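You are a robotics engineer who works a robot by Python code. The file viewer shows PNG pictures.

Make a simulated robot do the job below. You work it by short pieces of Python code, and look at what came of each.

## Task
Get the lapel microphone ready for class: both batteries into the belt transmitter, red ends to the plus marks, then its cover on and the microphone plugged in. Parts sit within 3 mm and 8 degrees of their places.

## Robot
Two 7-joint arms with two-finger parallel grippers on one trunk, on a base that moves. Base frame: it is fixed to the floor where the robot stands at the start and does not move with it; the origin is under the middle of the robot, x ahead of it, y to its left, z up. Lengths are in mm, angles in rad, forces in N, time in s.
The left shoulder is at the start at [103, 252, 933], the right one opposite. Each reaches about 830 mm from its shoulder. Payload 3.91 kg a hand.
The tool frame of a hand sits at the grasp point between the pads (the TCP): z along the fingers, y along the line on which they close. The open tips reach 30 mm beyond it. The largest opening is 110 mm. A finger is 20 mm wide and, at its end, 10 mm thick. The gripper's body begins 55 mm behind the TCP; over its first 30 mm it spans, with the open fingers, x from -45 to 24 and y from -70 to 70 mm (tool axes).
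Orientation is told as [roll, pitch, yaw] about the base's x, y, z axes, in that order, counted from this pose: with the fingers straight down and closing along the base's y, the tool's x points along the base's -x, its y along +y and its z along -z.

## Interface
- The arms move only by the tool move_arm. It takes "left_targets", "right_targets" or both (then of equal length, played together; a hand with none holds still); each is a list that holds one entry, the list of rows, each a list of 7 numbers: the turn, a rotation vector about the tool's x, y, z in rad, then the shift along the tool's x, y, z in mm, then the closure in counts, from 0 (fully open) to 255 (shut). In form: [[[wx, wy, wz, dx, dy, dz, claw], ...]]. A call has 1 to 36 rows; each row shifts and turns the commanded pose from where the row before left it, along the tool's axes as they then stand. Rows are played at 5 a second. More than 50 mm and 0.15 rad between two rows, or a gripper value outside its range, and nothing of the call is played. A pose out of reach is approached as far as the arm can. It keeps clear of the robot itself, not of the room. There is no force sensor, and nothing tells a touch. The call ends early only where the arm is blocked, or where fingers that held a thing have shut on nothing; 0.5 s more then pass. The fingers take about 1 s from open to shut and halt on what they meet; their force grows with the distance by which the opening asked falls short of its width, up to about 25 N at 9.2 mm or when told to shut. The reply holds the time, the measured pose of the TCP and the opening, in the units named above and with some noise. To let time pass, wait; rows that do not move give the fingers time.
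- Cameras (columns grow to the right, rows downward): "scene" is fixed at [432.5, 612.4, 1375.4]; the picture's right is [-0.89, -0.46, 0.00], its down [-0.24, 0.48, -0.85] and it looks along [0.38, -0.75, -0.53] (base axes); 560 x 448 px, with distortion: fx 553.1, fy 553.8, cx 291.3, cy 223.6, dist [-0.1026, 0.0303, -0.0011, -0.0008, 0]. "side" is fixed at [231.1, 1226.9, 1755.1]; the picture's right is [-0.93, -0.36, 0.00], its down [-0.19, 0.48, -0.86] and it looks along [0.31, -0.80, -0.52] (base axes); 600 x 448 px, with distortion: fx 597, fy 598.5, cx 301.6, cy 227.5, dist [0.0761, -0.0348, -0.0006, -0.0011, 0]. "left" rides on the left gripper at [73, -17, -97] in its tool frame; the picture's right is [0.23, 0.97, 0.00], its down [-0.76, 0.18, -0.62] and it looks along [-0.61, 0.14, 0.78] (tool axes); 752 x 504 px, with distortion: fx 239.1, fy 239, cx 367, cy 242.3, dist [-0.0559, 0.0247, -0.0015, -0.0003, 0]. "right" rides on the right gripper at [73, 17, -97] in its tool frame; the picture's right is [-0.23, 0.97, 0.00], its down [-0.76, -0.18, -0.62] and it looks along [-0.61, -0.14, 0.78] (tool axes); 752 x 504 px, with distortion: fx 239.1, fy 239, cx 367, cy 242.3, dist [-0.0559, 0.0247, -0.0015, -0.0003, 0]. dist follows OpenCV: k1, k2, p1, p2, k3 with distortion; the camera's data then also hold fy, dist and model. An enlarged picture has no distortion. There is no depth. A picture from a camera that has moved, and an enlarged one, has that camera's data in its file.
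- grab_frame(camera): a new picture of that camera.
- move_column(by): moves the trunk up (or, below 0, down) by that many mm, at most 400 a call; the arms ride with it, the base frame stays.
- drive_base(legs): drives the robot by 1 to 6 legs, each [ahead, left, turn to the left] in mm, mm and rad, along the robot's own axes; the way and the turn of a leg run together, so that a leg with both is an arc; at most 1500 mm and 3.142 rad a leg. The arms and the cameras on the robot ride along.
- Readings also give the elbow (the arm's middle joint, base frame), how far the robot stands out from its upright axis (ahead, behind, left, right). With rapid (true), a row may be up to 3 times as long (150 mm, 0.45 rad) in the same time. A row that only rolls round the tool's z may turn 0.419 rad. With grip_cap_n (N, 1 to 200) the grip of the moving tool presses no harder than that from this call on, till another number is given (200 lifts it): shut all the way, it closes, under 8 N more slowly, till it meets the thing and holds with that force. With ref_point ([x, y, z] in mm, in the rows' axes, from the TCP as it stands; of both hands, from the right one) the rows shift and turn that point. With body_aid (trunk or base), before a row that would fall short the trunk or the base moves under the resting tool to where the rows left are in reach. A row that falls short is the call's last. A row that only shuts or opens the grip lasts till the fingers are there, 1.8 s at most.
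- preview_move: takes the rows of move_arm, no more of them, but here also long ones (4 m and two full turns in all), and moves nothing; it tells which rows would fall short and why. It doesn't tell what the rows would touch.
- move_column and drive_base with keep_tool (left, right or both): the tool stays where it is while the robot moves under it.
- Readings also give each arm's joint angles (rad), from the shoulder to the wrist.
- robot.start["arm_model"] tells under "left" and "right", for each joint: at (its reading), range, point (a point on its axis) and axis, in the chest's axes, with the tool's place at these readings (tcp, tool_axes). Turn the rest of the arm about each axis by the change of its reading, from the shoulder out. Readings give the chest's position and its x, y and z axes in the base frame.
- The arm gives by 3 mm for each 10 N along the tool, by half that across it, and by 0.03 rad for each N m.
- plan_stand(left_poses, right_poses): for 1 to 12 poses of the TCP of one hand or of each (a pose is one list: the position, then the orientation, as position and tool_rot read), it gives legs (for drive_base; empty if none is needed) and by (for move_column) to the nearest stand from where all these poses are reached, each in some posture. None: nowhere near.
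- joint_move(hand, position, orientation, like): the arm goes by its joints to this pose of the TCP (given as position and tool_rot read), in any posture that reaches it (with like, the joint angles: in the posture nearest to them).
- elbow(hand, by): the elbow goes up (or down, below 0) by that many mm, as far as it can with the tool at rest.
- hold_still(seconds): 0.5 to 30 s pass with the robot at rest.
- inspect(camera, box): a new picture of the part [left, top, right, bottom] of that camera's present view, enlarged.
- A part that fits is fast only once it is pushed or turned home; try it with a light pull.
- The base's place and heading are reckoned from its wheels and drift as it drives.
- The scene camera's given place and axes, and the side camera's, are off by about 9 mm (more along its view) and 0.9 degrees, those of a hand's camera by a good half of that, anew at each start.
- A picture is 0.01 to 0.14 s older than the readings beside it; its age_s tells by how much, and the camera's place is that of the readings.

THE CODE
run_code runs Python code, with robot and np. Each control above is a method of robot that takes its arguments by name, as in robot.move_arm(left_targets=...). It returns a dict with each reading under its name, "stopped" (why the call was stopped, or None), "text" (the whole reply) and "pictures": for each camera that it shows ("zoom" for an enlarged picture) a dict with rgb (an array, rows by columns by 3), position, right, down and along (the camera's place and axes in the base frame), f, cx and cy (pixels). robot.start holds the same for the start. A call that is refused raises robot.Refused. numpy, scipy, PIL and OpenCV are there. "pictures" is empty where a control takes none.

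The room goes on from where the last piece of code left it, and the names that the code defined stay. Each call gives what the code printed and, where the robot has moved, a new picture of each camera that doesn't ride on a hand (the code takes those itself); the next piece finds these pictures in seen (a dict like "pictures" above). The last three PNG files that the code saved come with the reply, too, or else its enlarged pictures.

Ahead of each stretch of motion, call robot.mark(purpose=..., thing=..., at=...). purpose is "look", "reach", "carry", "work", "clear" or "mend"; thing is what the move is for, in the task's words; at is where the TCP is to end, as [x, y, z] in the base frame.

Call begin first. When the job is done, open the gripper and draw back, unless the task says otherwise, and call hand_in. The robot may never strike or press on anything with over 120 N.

Request:
begin()

```text
The code runs in /workdir/runs/start0.
time_s: 0.0
left_position: [459.6, 202.7, 1062.5]
left_tool_rot: [0.0, 0.0, 0.001]
left_opening: 110.2
left_joint angles: [2.92, 0.675, -1.477, 1.635, -0.976, 2.011, -2.019]
left_elbow: [319.9, 437.5, 1106.9]
right_position: [385.2, -197.1, 1002.5]
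right_tool_rot: [0.002, 0.001, 0.001]
right_opening: 110.1
right_joint angles: [2.663, 0.766, -1.159, 2.037, -0.942, 2.011, -1.662]
right_elbow: [335.5, -462.9, 1044.3]
trunk travel left (down, up): [-193.0, 321.0]
robot x, y, heading: [0.5, 2.9, 0.0]
stands out: [510.0, 324.0, 507.0, 536.0]
chest position: [88.4, -0.6, 943.9]
chest axes: [[0.7729, 0.0, -0.6346], [0.0, 1.0, 0.0], [0.6346, 0.0, 0.7729]]
at 0 s; pictures: scene, side
```

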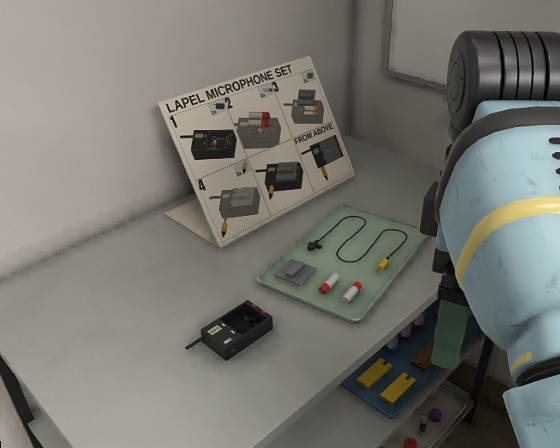

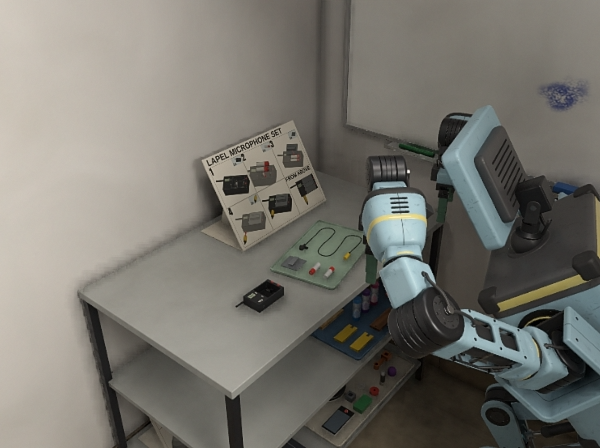

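```python
from PIL import Image
import cv2
print(robot.start.keys())
print(robot.start['arm_model'])
def sv(p,name):
    Image.fromarray(p['rgb']).save(name)
r=robot.inspect(camera='scene',box=[150,45,370,255]); print(r['text']); card=r['pictures']['zoom']; sv(card,'a.png')
r=robot.inspect(camera='scene',box=[180,280,290,370]); tx=r['pictures']['zoom']; sv(tx,'b.png')
r=robot.inspect(camera='scene',box=[250,195,440,330]); tr=r['pictures']['zoom']; sv(tr,'c.png')
print({k:v for k,v in tr.items() if k!='rgb'}, tr['rgb'].shape)
```

```text
dict_keys(['stopped', 'text', 'time_s', 'left_position', 'left_tool_rot', 'left_opening', 'left_joint angles', 'left_elbow', 'right_position', 'right_tool_rot', 'right_opening', 'right_joint angles', 'right_elbow', 'trunk travel left (down, up)', 'robot x, y, heading', 'stands out', 'chest position', 'chest axes', 'pictures', 'arm_model'])
{'left': {'at': [2.92063, 0.67562, -1.47602, 1.63537, -0.97477, 2.00992, -2.019], 'range': [[-1.15192, 2.96706], [-0.40143, 2.56563], [-2.56563, 2.56563], [0.03491, 2.51327], [-2.86234, 2.86234], [-2.00713, 2.00713], [-3.00197, 3.00197]], 'point': [[20.0, 182.0, 0.0], [20.0, 252.0, 0.0], [37.1, 314.4, 76.0], [78.3, 436.8, 272.2], [86.7, 373.9, 353.0], [93.6, 203.5, 473.7], [128.6, 203.5, 431.2]], 'axis': [[0.0, -1.0, 0.0], [-0.9757, 0.0, 0.2192], [-0.1711, -0.6254, -0.7614], [0.9843, -0.0738, -0.1606], [-0.0331, 0.8156, -0.5777], [0.6962, 0.4336, 0.5722], [-0.635, 0.0001, 0.7725]], 'slides': [False, False, False, False, False, False, False], 'tcp': [214.3, 203.5, 326.9], 'tool_axes': [[-0.7725, -0.0003, -0.635], [-0.0001, 1.0, -0.0003], [0.635, -0.0001, -0.7725]]}, 'right': {'at': [2.6639, 0.7655, -1.15855, 2.03628, -0.94265, 2.00992, -1.66243], 'range': [[-1.15192, 2.96706], [-0.40143, 2.56563], [-2.56563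, 2.56563], [0.03491, 2.51327], [-2.86234, 2.86234], [-2.00713, 2.00713], [-3.00197, 3.00197]], 'point': [[20.0, -182.0, 0.0], [20.0, -252.0, 0.0], [53.1, -321.2, 63.9], [128.4, -462.8, 235.5], [116.2, -383.9, 300.2], [73.2, -195.6, 379.8], [108.1, -195.6, 337.3]], 'axis': [[0.0, -1.0, 0.0], [0.8881, 0.0, -0.4597], [0.3315, -0.693, 0.6403], [-0.9413, -0.2889, 0.1747], [-0.2059, 0.9013, 0.3811], [-0.7696, 0.0914, -0.632], [0.6347, 0.0, -0.7728]], 'slides': [False, False, False, False, False, False, False], 'tcp': [193.8, -195.6, 233.0], 'tool_axes': [[-0.7728, 0.0, -0.6347], [0.0, 1.0, 0.0], [0.6347, 0.0, -0.7728]]}}
2.09 times; it has an f, cx and cy of its own
{'position': array([ 432.5,  612.4, 1375.4]), 'right': array([-0.8903, -0.4553,  0.    ]), 'down': array([-0.2431,  0.4755, -0.8455]), 'along': array([ 0.3849, -0.7528, -0.534 ]), 'f': 1612.8, 'cx': 120.9, 'cy': 107.7, 'age_s': 0.055} (445, 560, 3)
at 0 s; pictures: a.png, b.png, c.png
```

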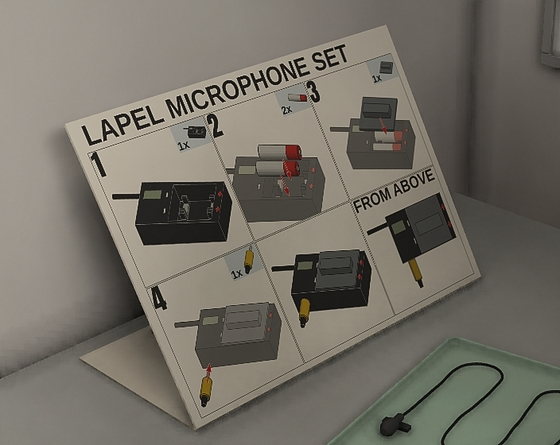

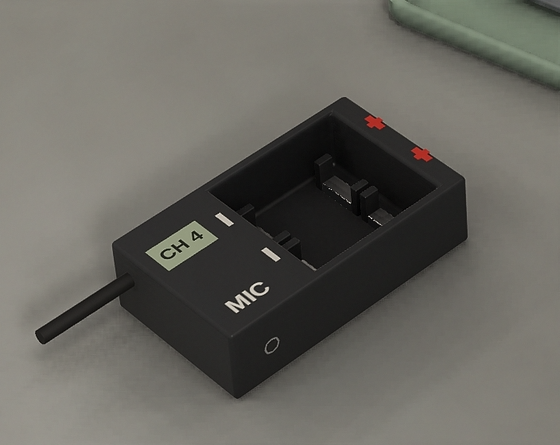

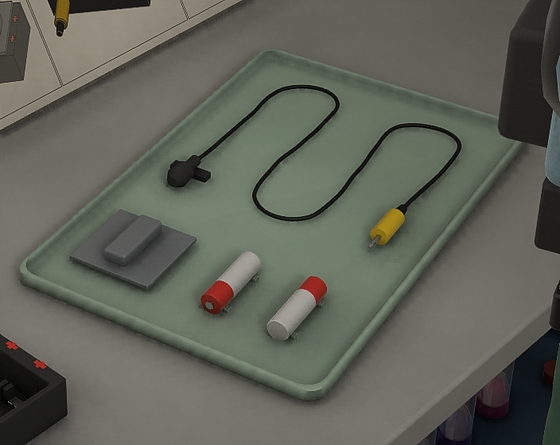

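```python
def zoom(cam,box,name=None):
    p=robot.inspect(camera=cam,box=box)['pictures']['zoom']
    if name: sv(p,name)
    return p
def grab(cam,name=None):
    p=robot.grab_frame(camera=cam)['pictures'][cam]
    if name: sv(p,name)
    return p
def big(p,name,s=2):
    Image.fromarray(p['rgb']).resize((p['rgb'].shape[1]*s,p['rgb'].shape[0]*s),Image.LANCZOS).save(name)
big(zoom('scene',[185,95,285,175]),'a.png')
big(zoom('scene',[255,75,355,185]),'b.png')
big(zoom('scene',[205,155,310,240]),'c.png')
```

```text
at 0 s; pictures: a.png, b.png, c.png
```

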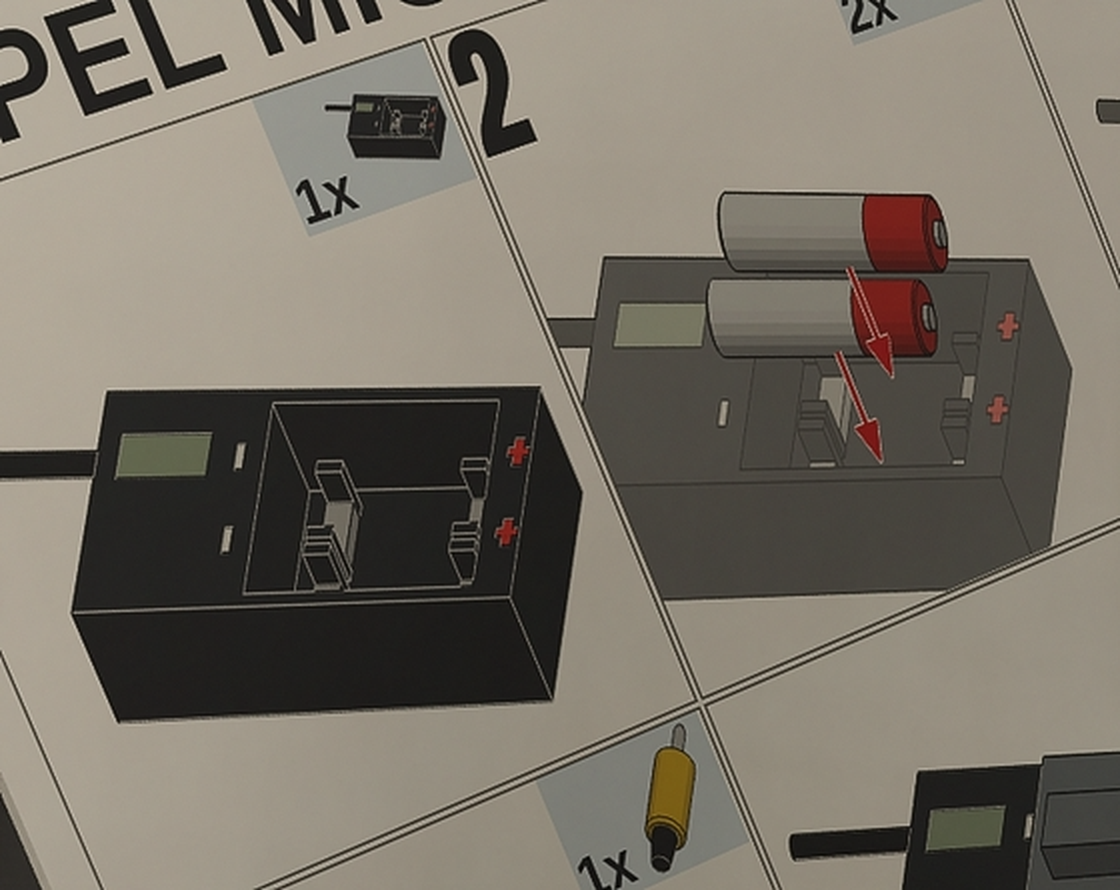

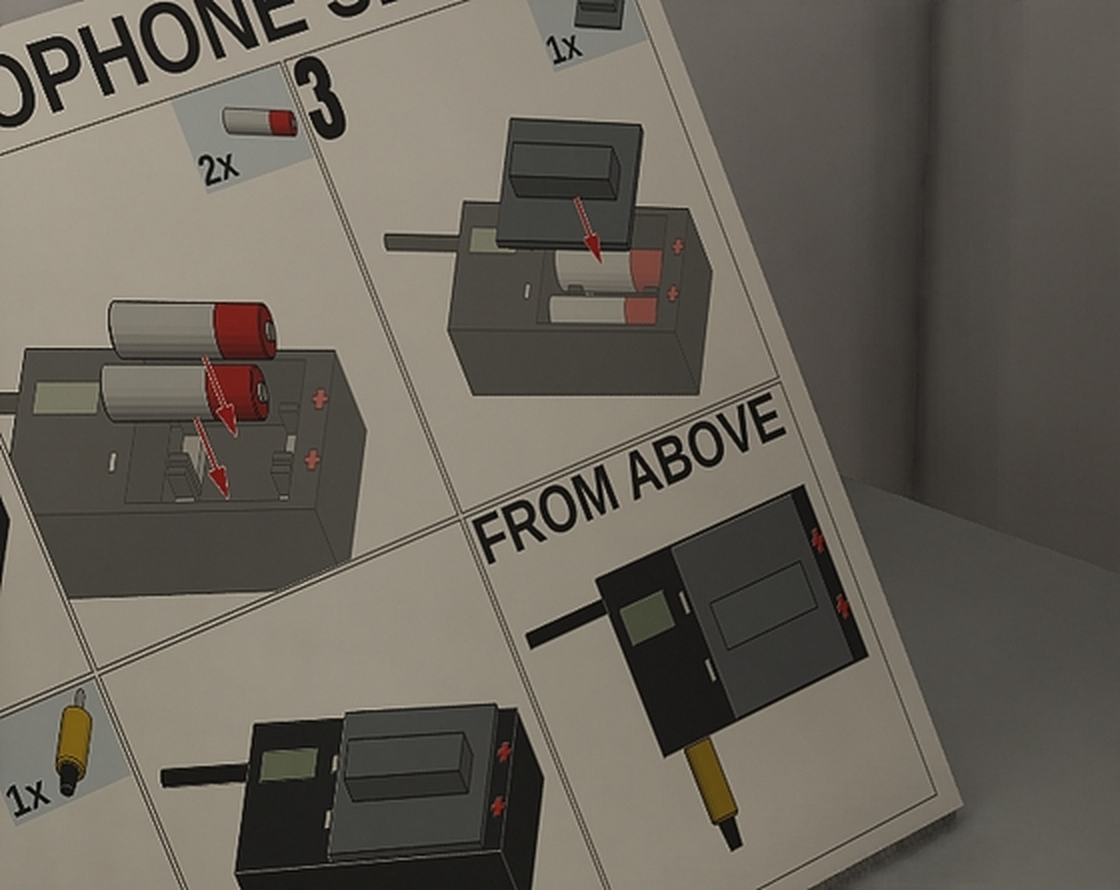

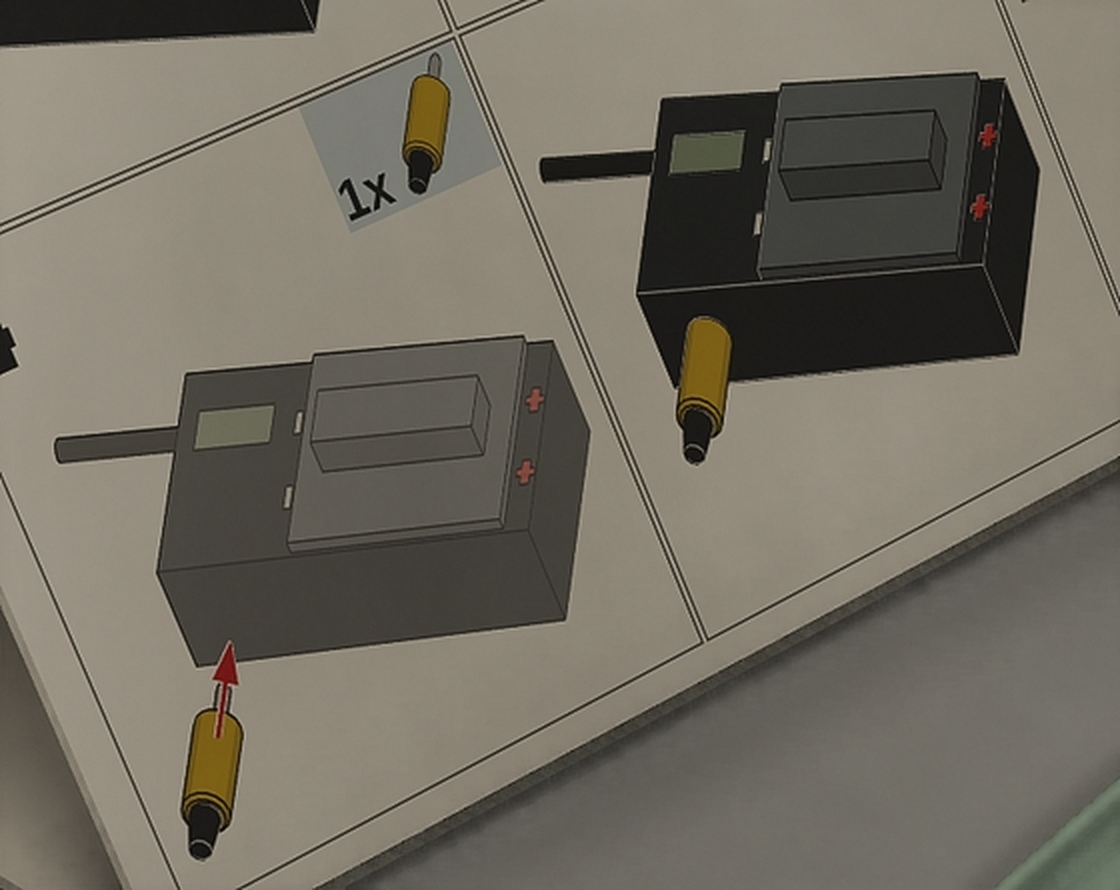

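```python
L0=grab('left','a.png'); R0=grab('right','b.png')
print({k:v for k,v in L0.items() if k!='rgb'});print({k:v for k,v in R0.items() if k!='rgb'})
sd=zoom('side',[225,210,375,322]); big(sd,'c.png')
```

```text
{'position': array([ 388.4,  187.8, 1160.3]), 'right': array([-2.257e-01,  9.742e-01,  8.000e-04]), 'down': array([0.7613, 0.1759, 0.624 ]), 'along': array([ 0.6078,  0.1415, -0.7814]), 'f': 239.1, 'cx': 367.0, 'cy': 242.3, 'fy': 239.0, 'dist': array([-0.0559,  0.0247, -0.0015, -0.0003,  0.    ]), 'model': 'radial', 'age_s': 0.028}
{'position': array([ 313.2, -177.6, 1099.2]), 'right': array([2.274e-01, 9.737e-01, 7.000e-04]), 'down': array([ 0.7611, -0.1782,  0.6237]), 'along': array([ 0.6075, -0.1413, -0.7817]), 'f': 239.1, 'cx': 367.0, 'cy': 242.3, 'fy': 239.0, 'dist': array([-0.0559,  0.0247, -0.0015, -0.0003,  0.    ]), 'model': 'radial', 'age_s': 0.032}
at 0 s; pictures: a.png, b.png, c.png
```

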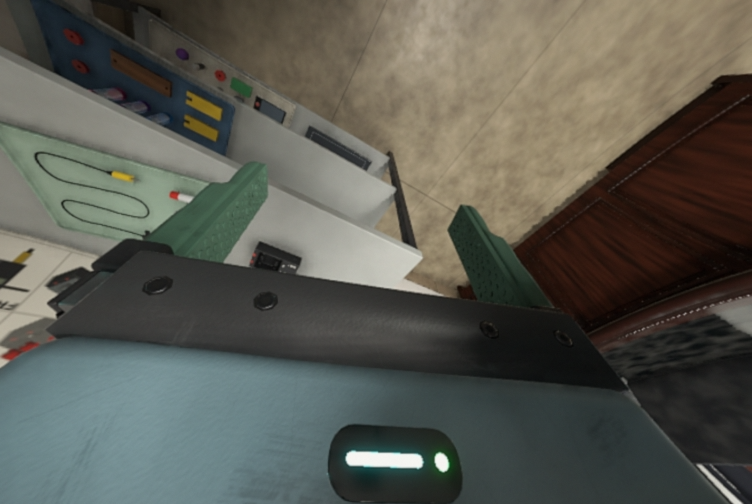

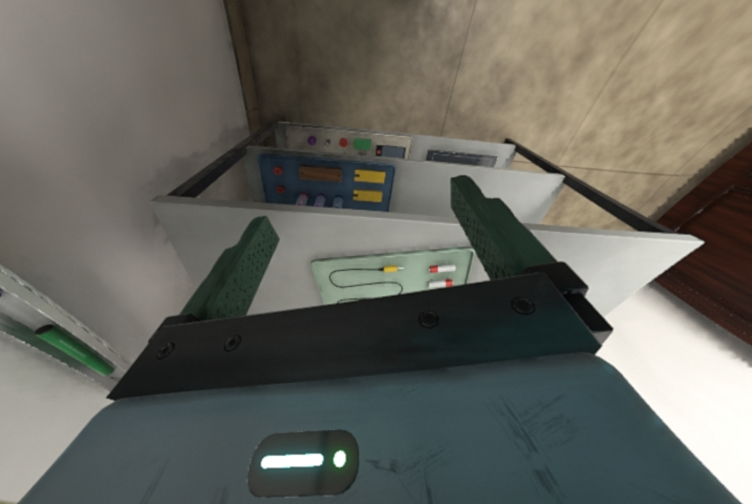

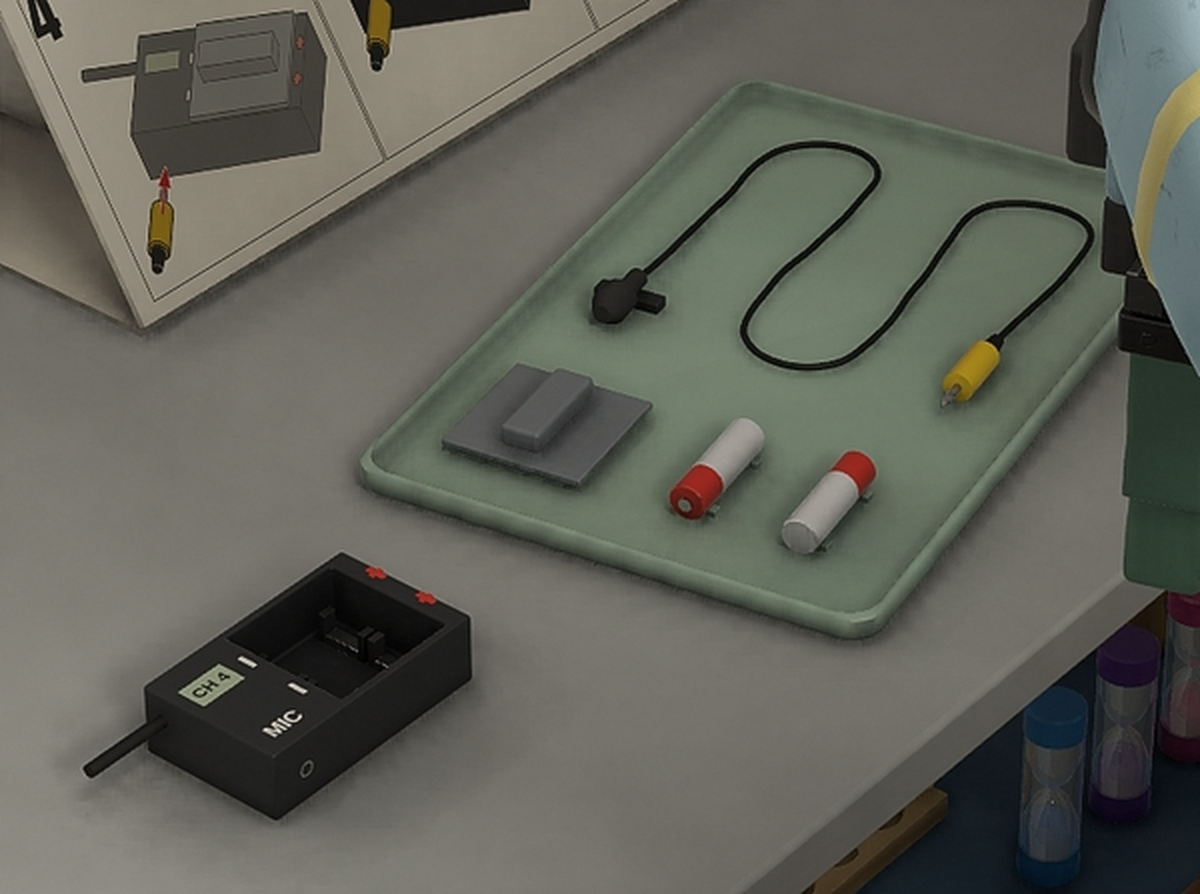

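```python
P={}
P['sc_tx']=zoom('scene',[183,288,277,363]); big(P['sc_tx'],'a.png')
P['sd_tx']=zoom('side',[210,260,310,335]); big(P['sd_tx'],'b.png')
P['l_tx']=zoom('left',[215,215,340,299]); big(P['l_tx'],'c.png')
for k,p in P.items(): print(k,p['rgb'].shape,{kk:v for kk,v in p.items() if kk!='rgb'})
```

```text
sc_tx (445, 560, 3) {'position': array([ 432.5,  612.4, 1375.4]), 'right': array([-0.8903, -0.4553,  0.    ]), 'down': array([-0.2431,  0.4755, -0.8455]), 'along': array([ 0.3849, -0.7528, -0.534 ]), 'f': 3226.8, 'cx': 640.8, 'cy': -376.1, 'age_s': 0.055}
sd_tx (447, 600, 3) {'position': array([ 231.1, 1226.9, 1755.1]), 'right': array([-0.9331, -0.3596,  0.    ]), 'down': array([-0.1855,  0.4815, -0.8566]), 'along': array([ 0.308 , -0.7993, -0.516 ]), 'f': 3573.0, 'cx': 548.2, 'cy': -193.8, 'age_s': 0.02}
l_tx (503, 752, 3) {'position': array([ 388.4,  187.8, 1160.3]), 'right': array([-2.257e-01,  9.742e-01,  8.000e-04]), 'down': array([0.7613, 0.1759, 0.624 ]), 'along': array([ 0.6078,  0.1415, -0.7814]), 'f': 1401.6, 'cx': 910.0, 'cy': 162.4, 'age_s': 0.028}
at 0 s; pictures: a.png, b.png, c.png
```

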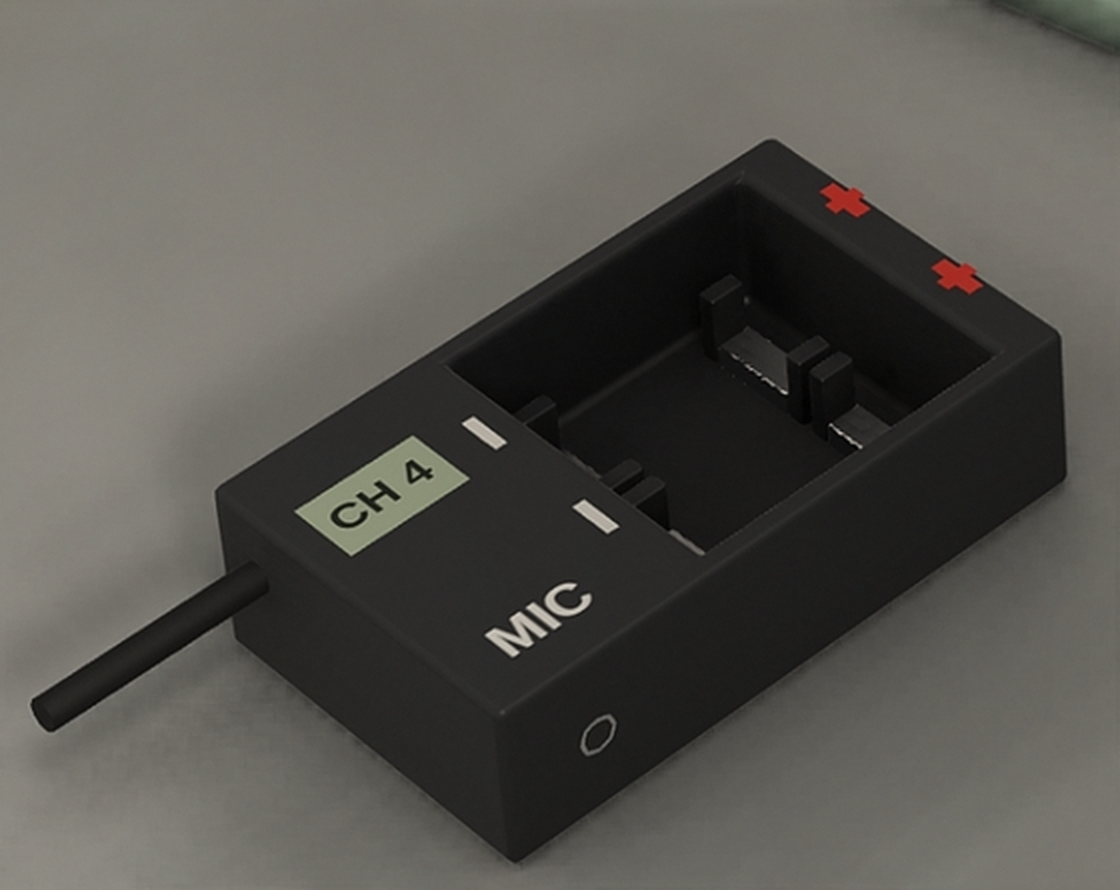

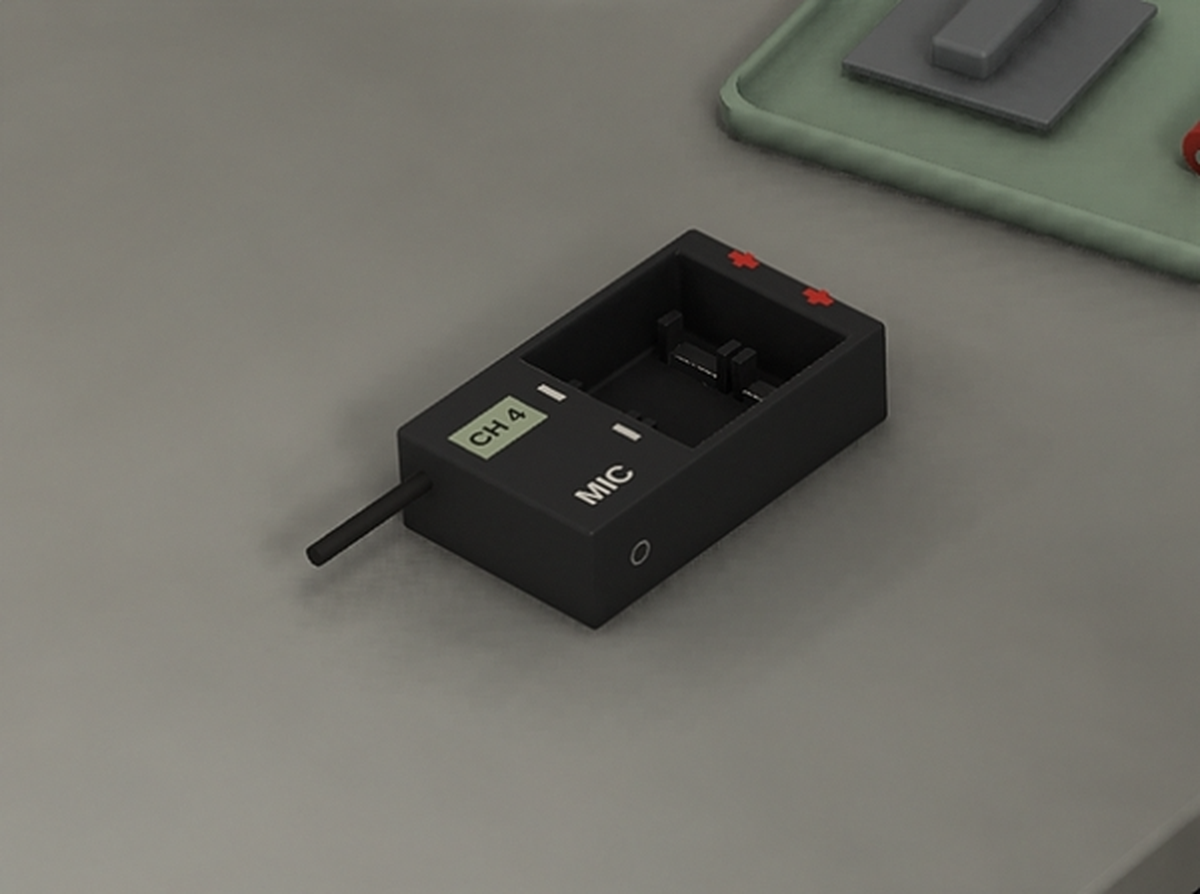

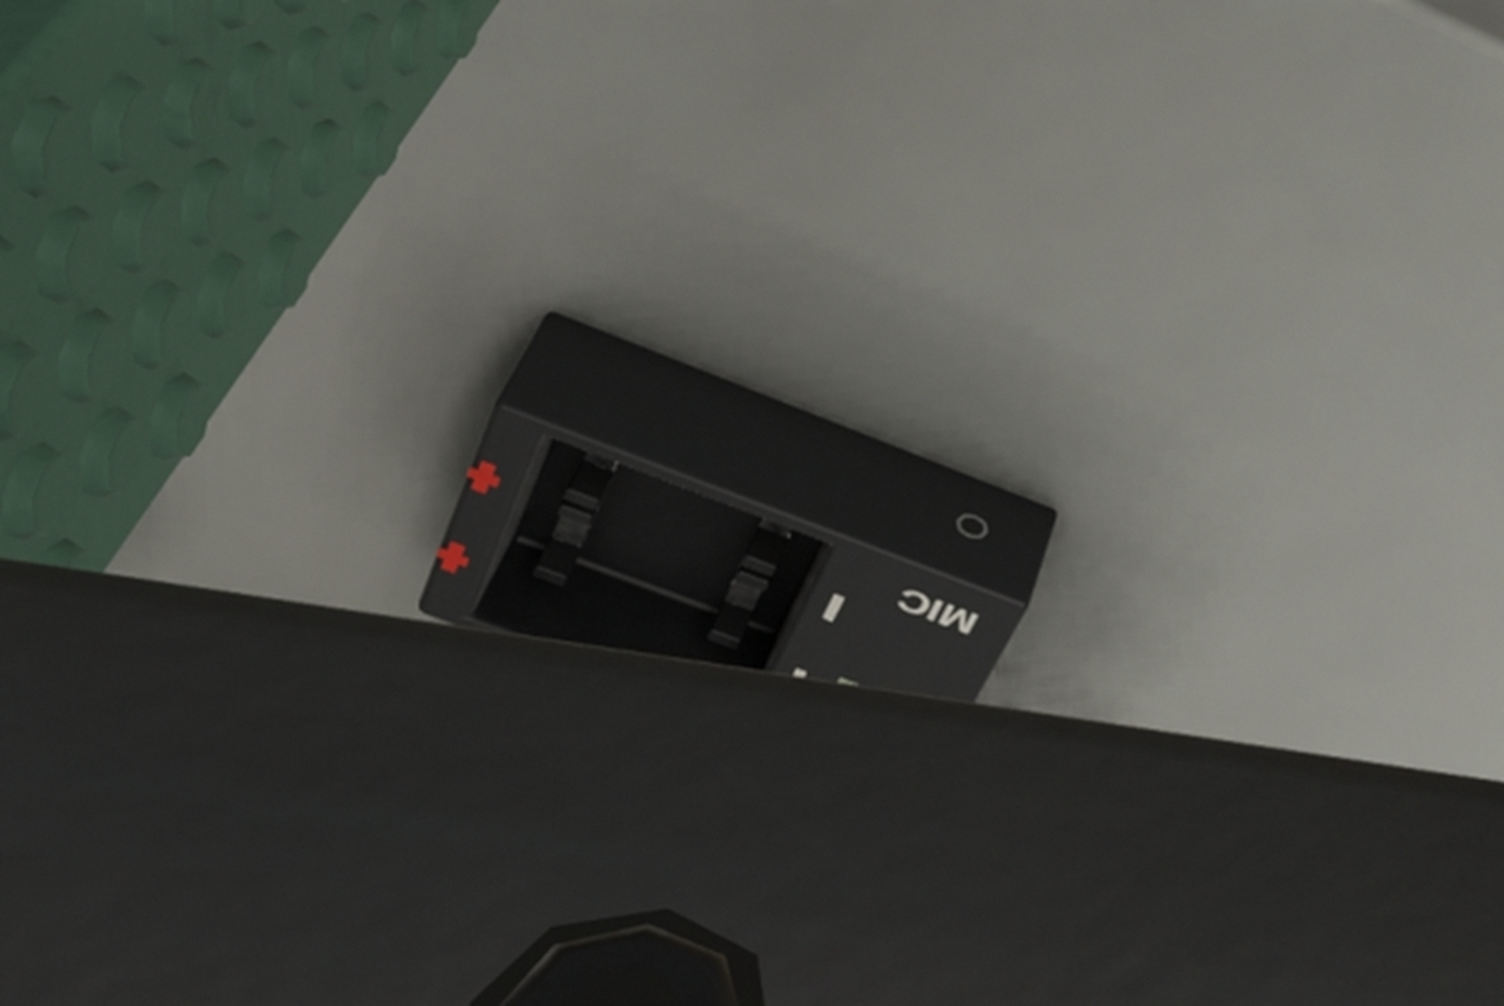

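```python
P['sc_b']=zoom('scene',[305,243,399,318]); big(P['sc_b'],'a.png')
P['r_b']=zoom('right',[360,230,485,314]); big(P['r_b'],'b.png')
P['l_b']=zoom('left',[95,145,220,229]); big(P['l_b'],'c.png')
P['sc_c']=zoom('scene',[252,235,346,310])
P['sd_b']=zoom('side',[265,225,365,300])
```

```text
at 0 s; pictures: a.png, b.png, c.png
```

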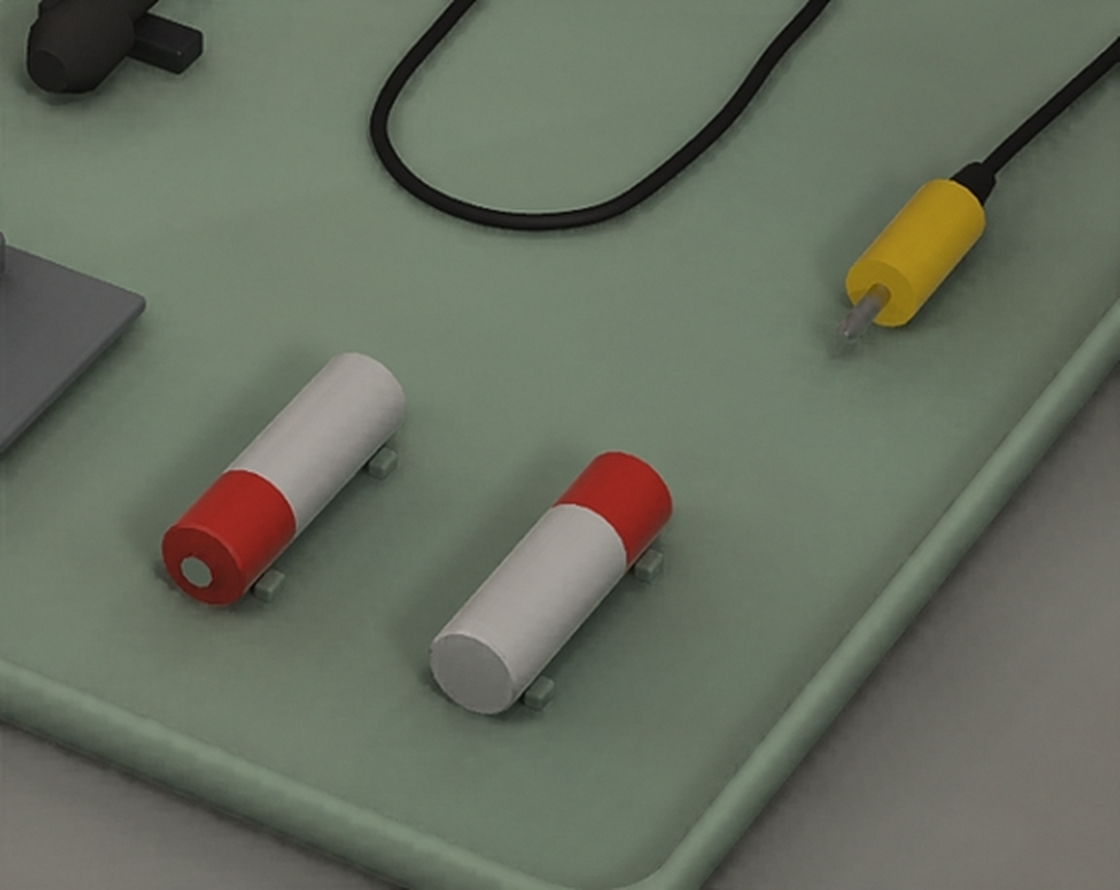

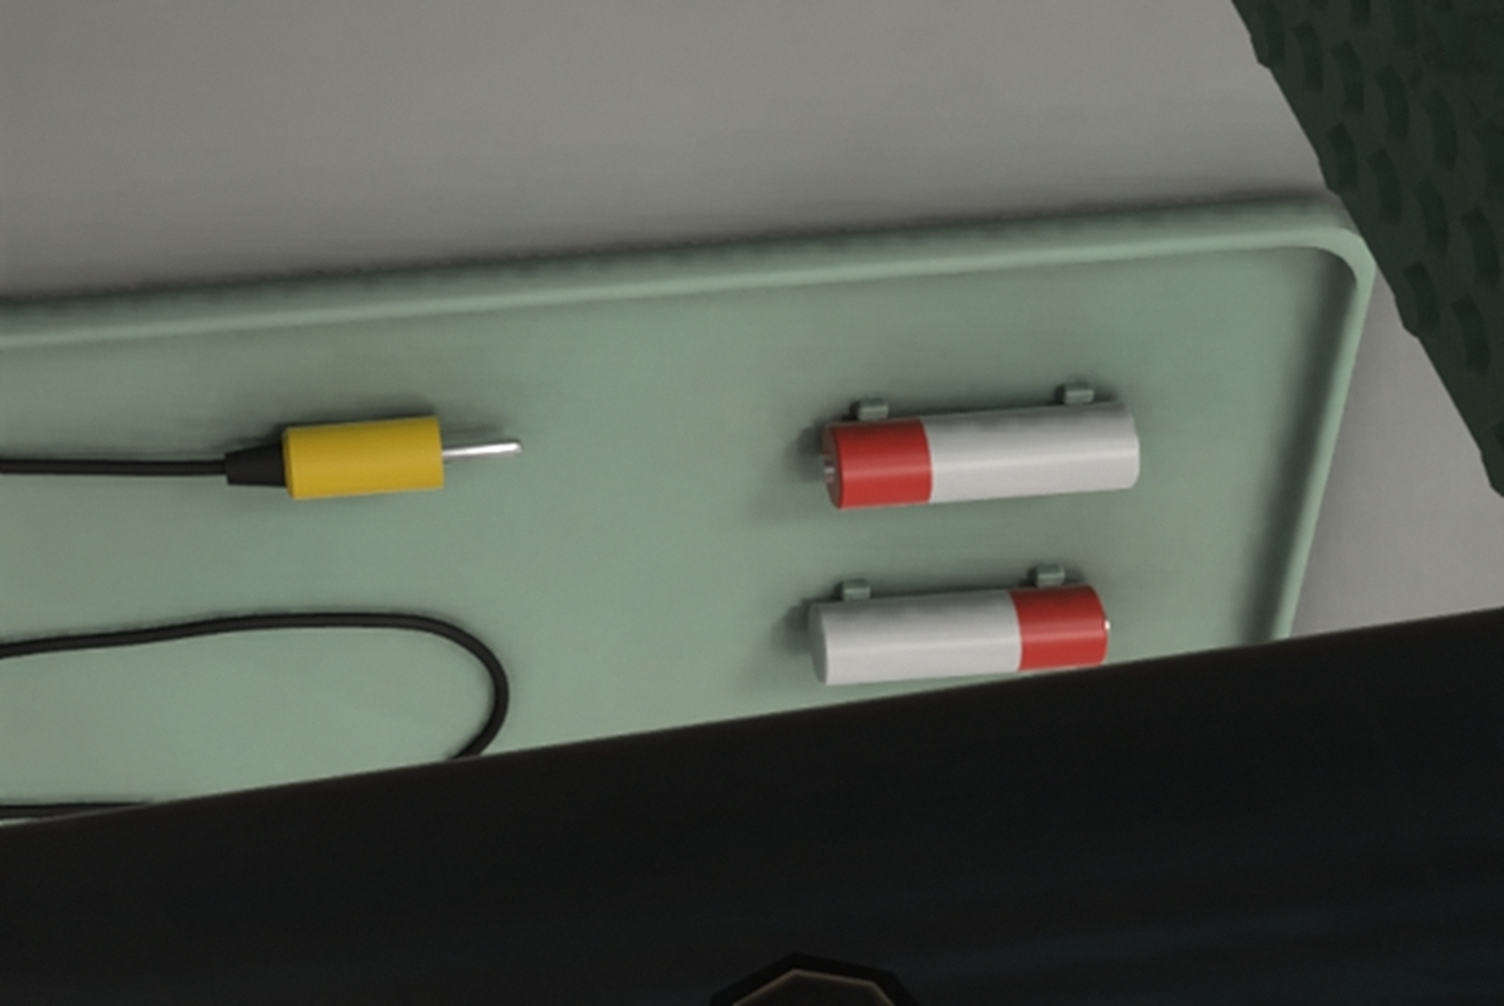

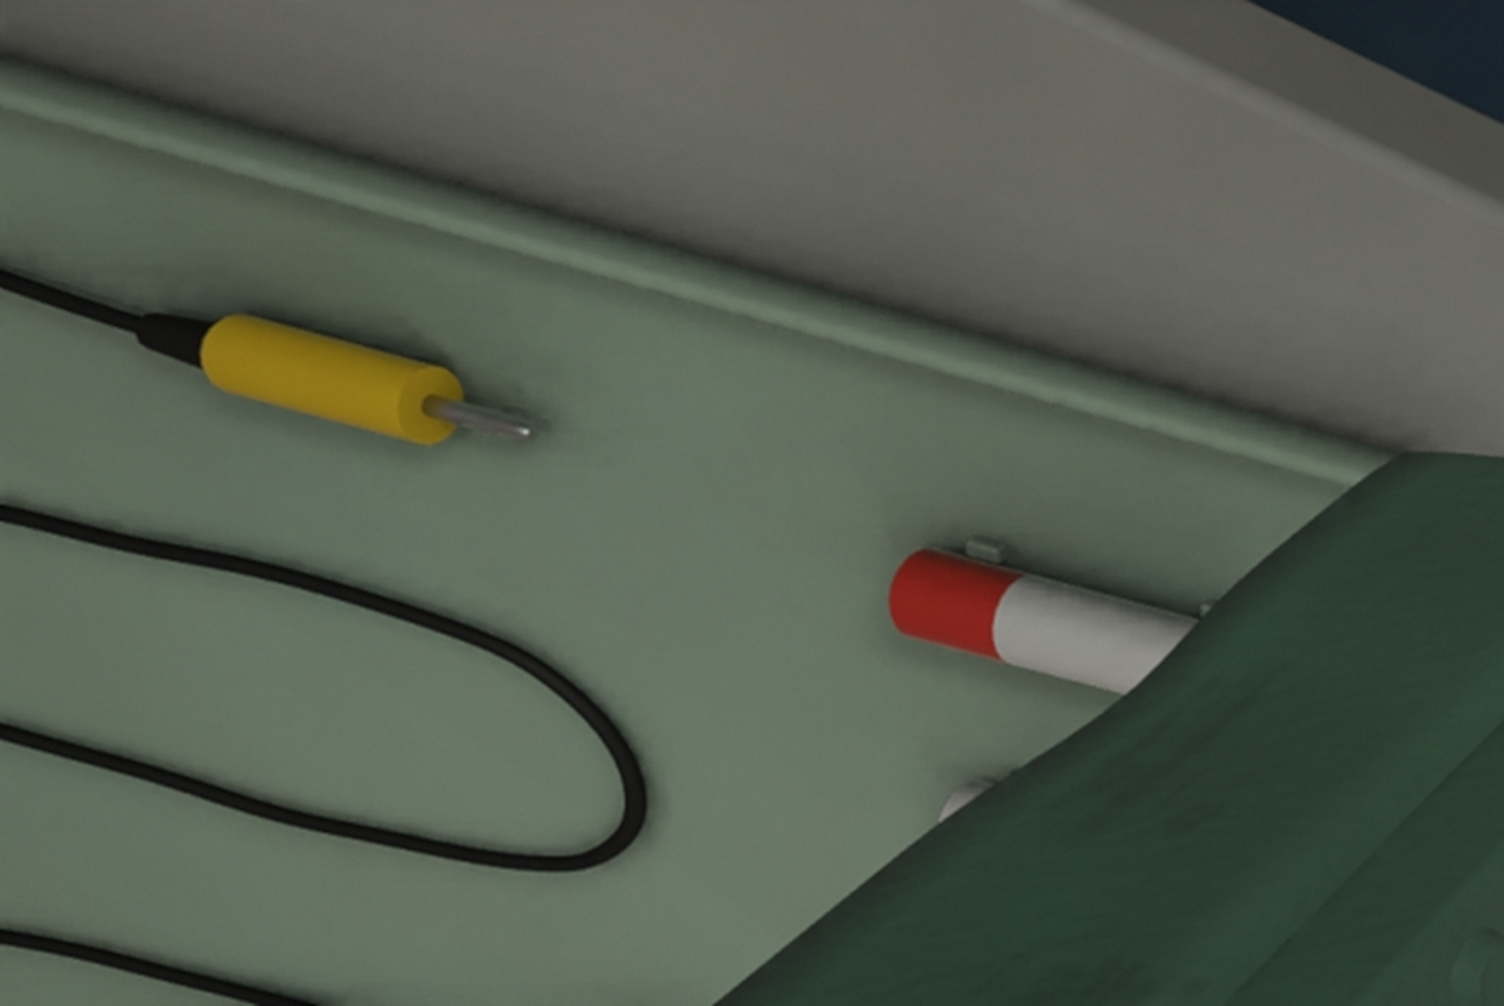

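```python
big(P['sc_c'],'a.png'); big(P['sd_b'],'b.png')
g=np.clip((P['sc_tx']['rgb']/255.)**0.5*400-40,0,255).astype(np.uint8)
Image.fromarray(g[50:320,200:550]).resize((1400,1080),Image.LANCZOS).save('c.png')
```

```text
at 0 s; pictures: a.png, b.png, c.png
```

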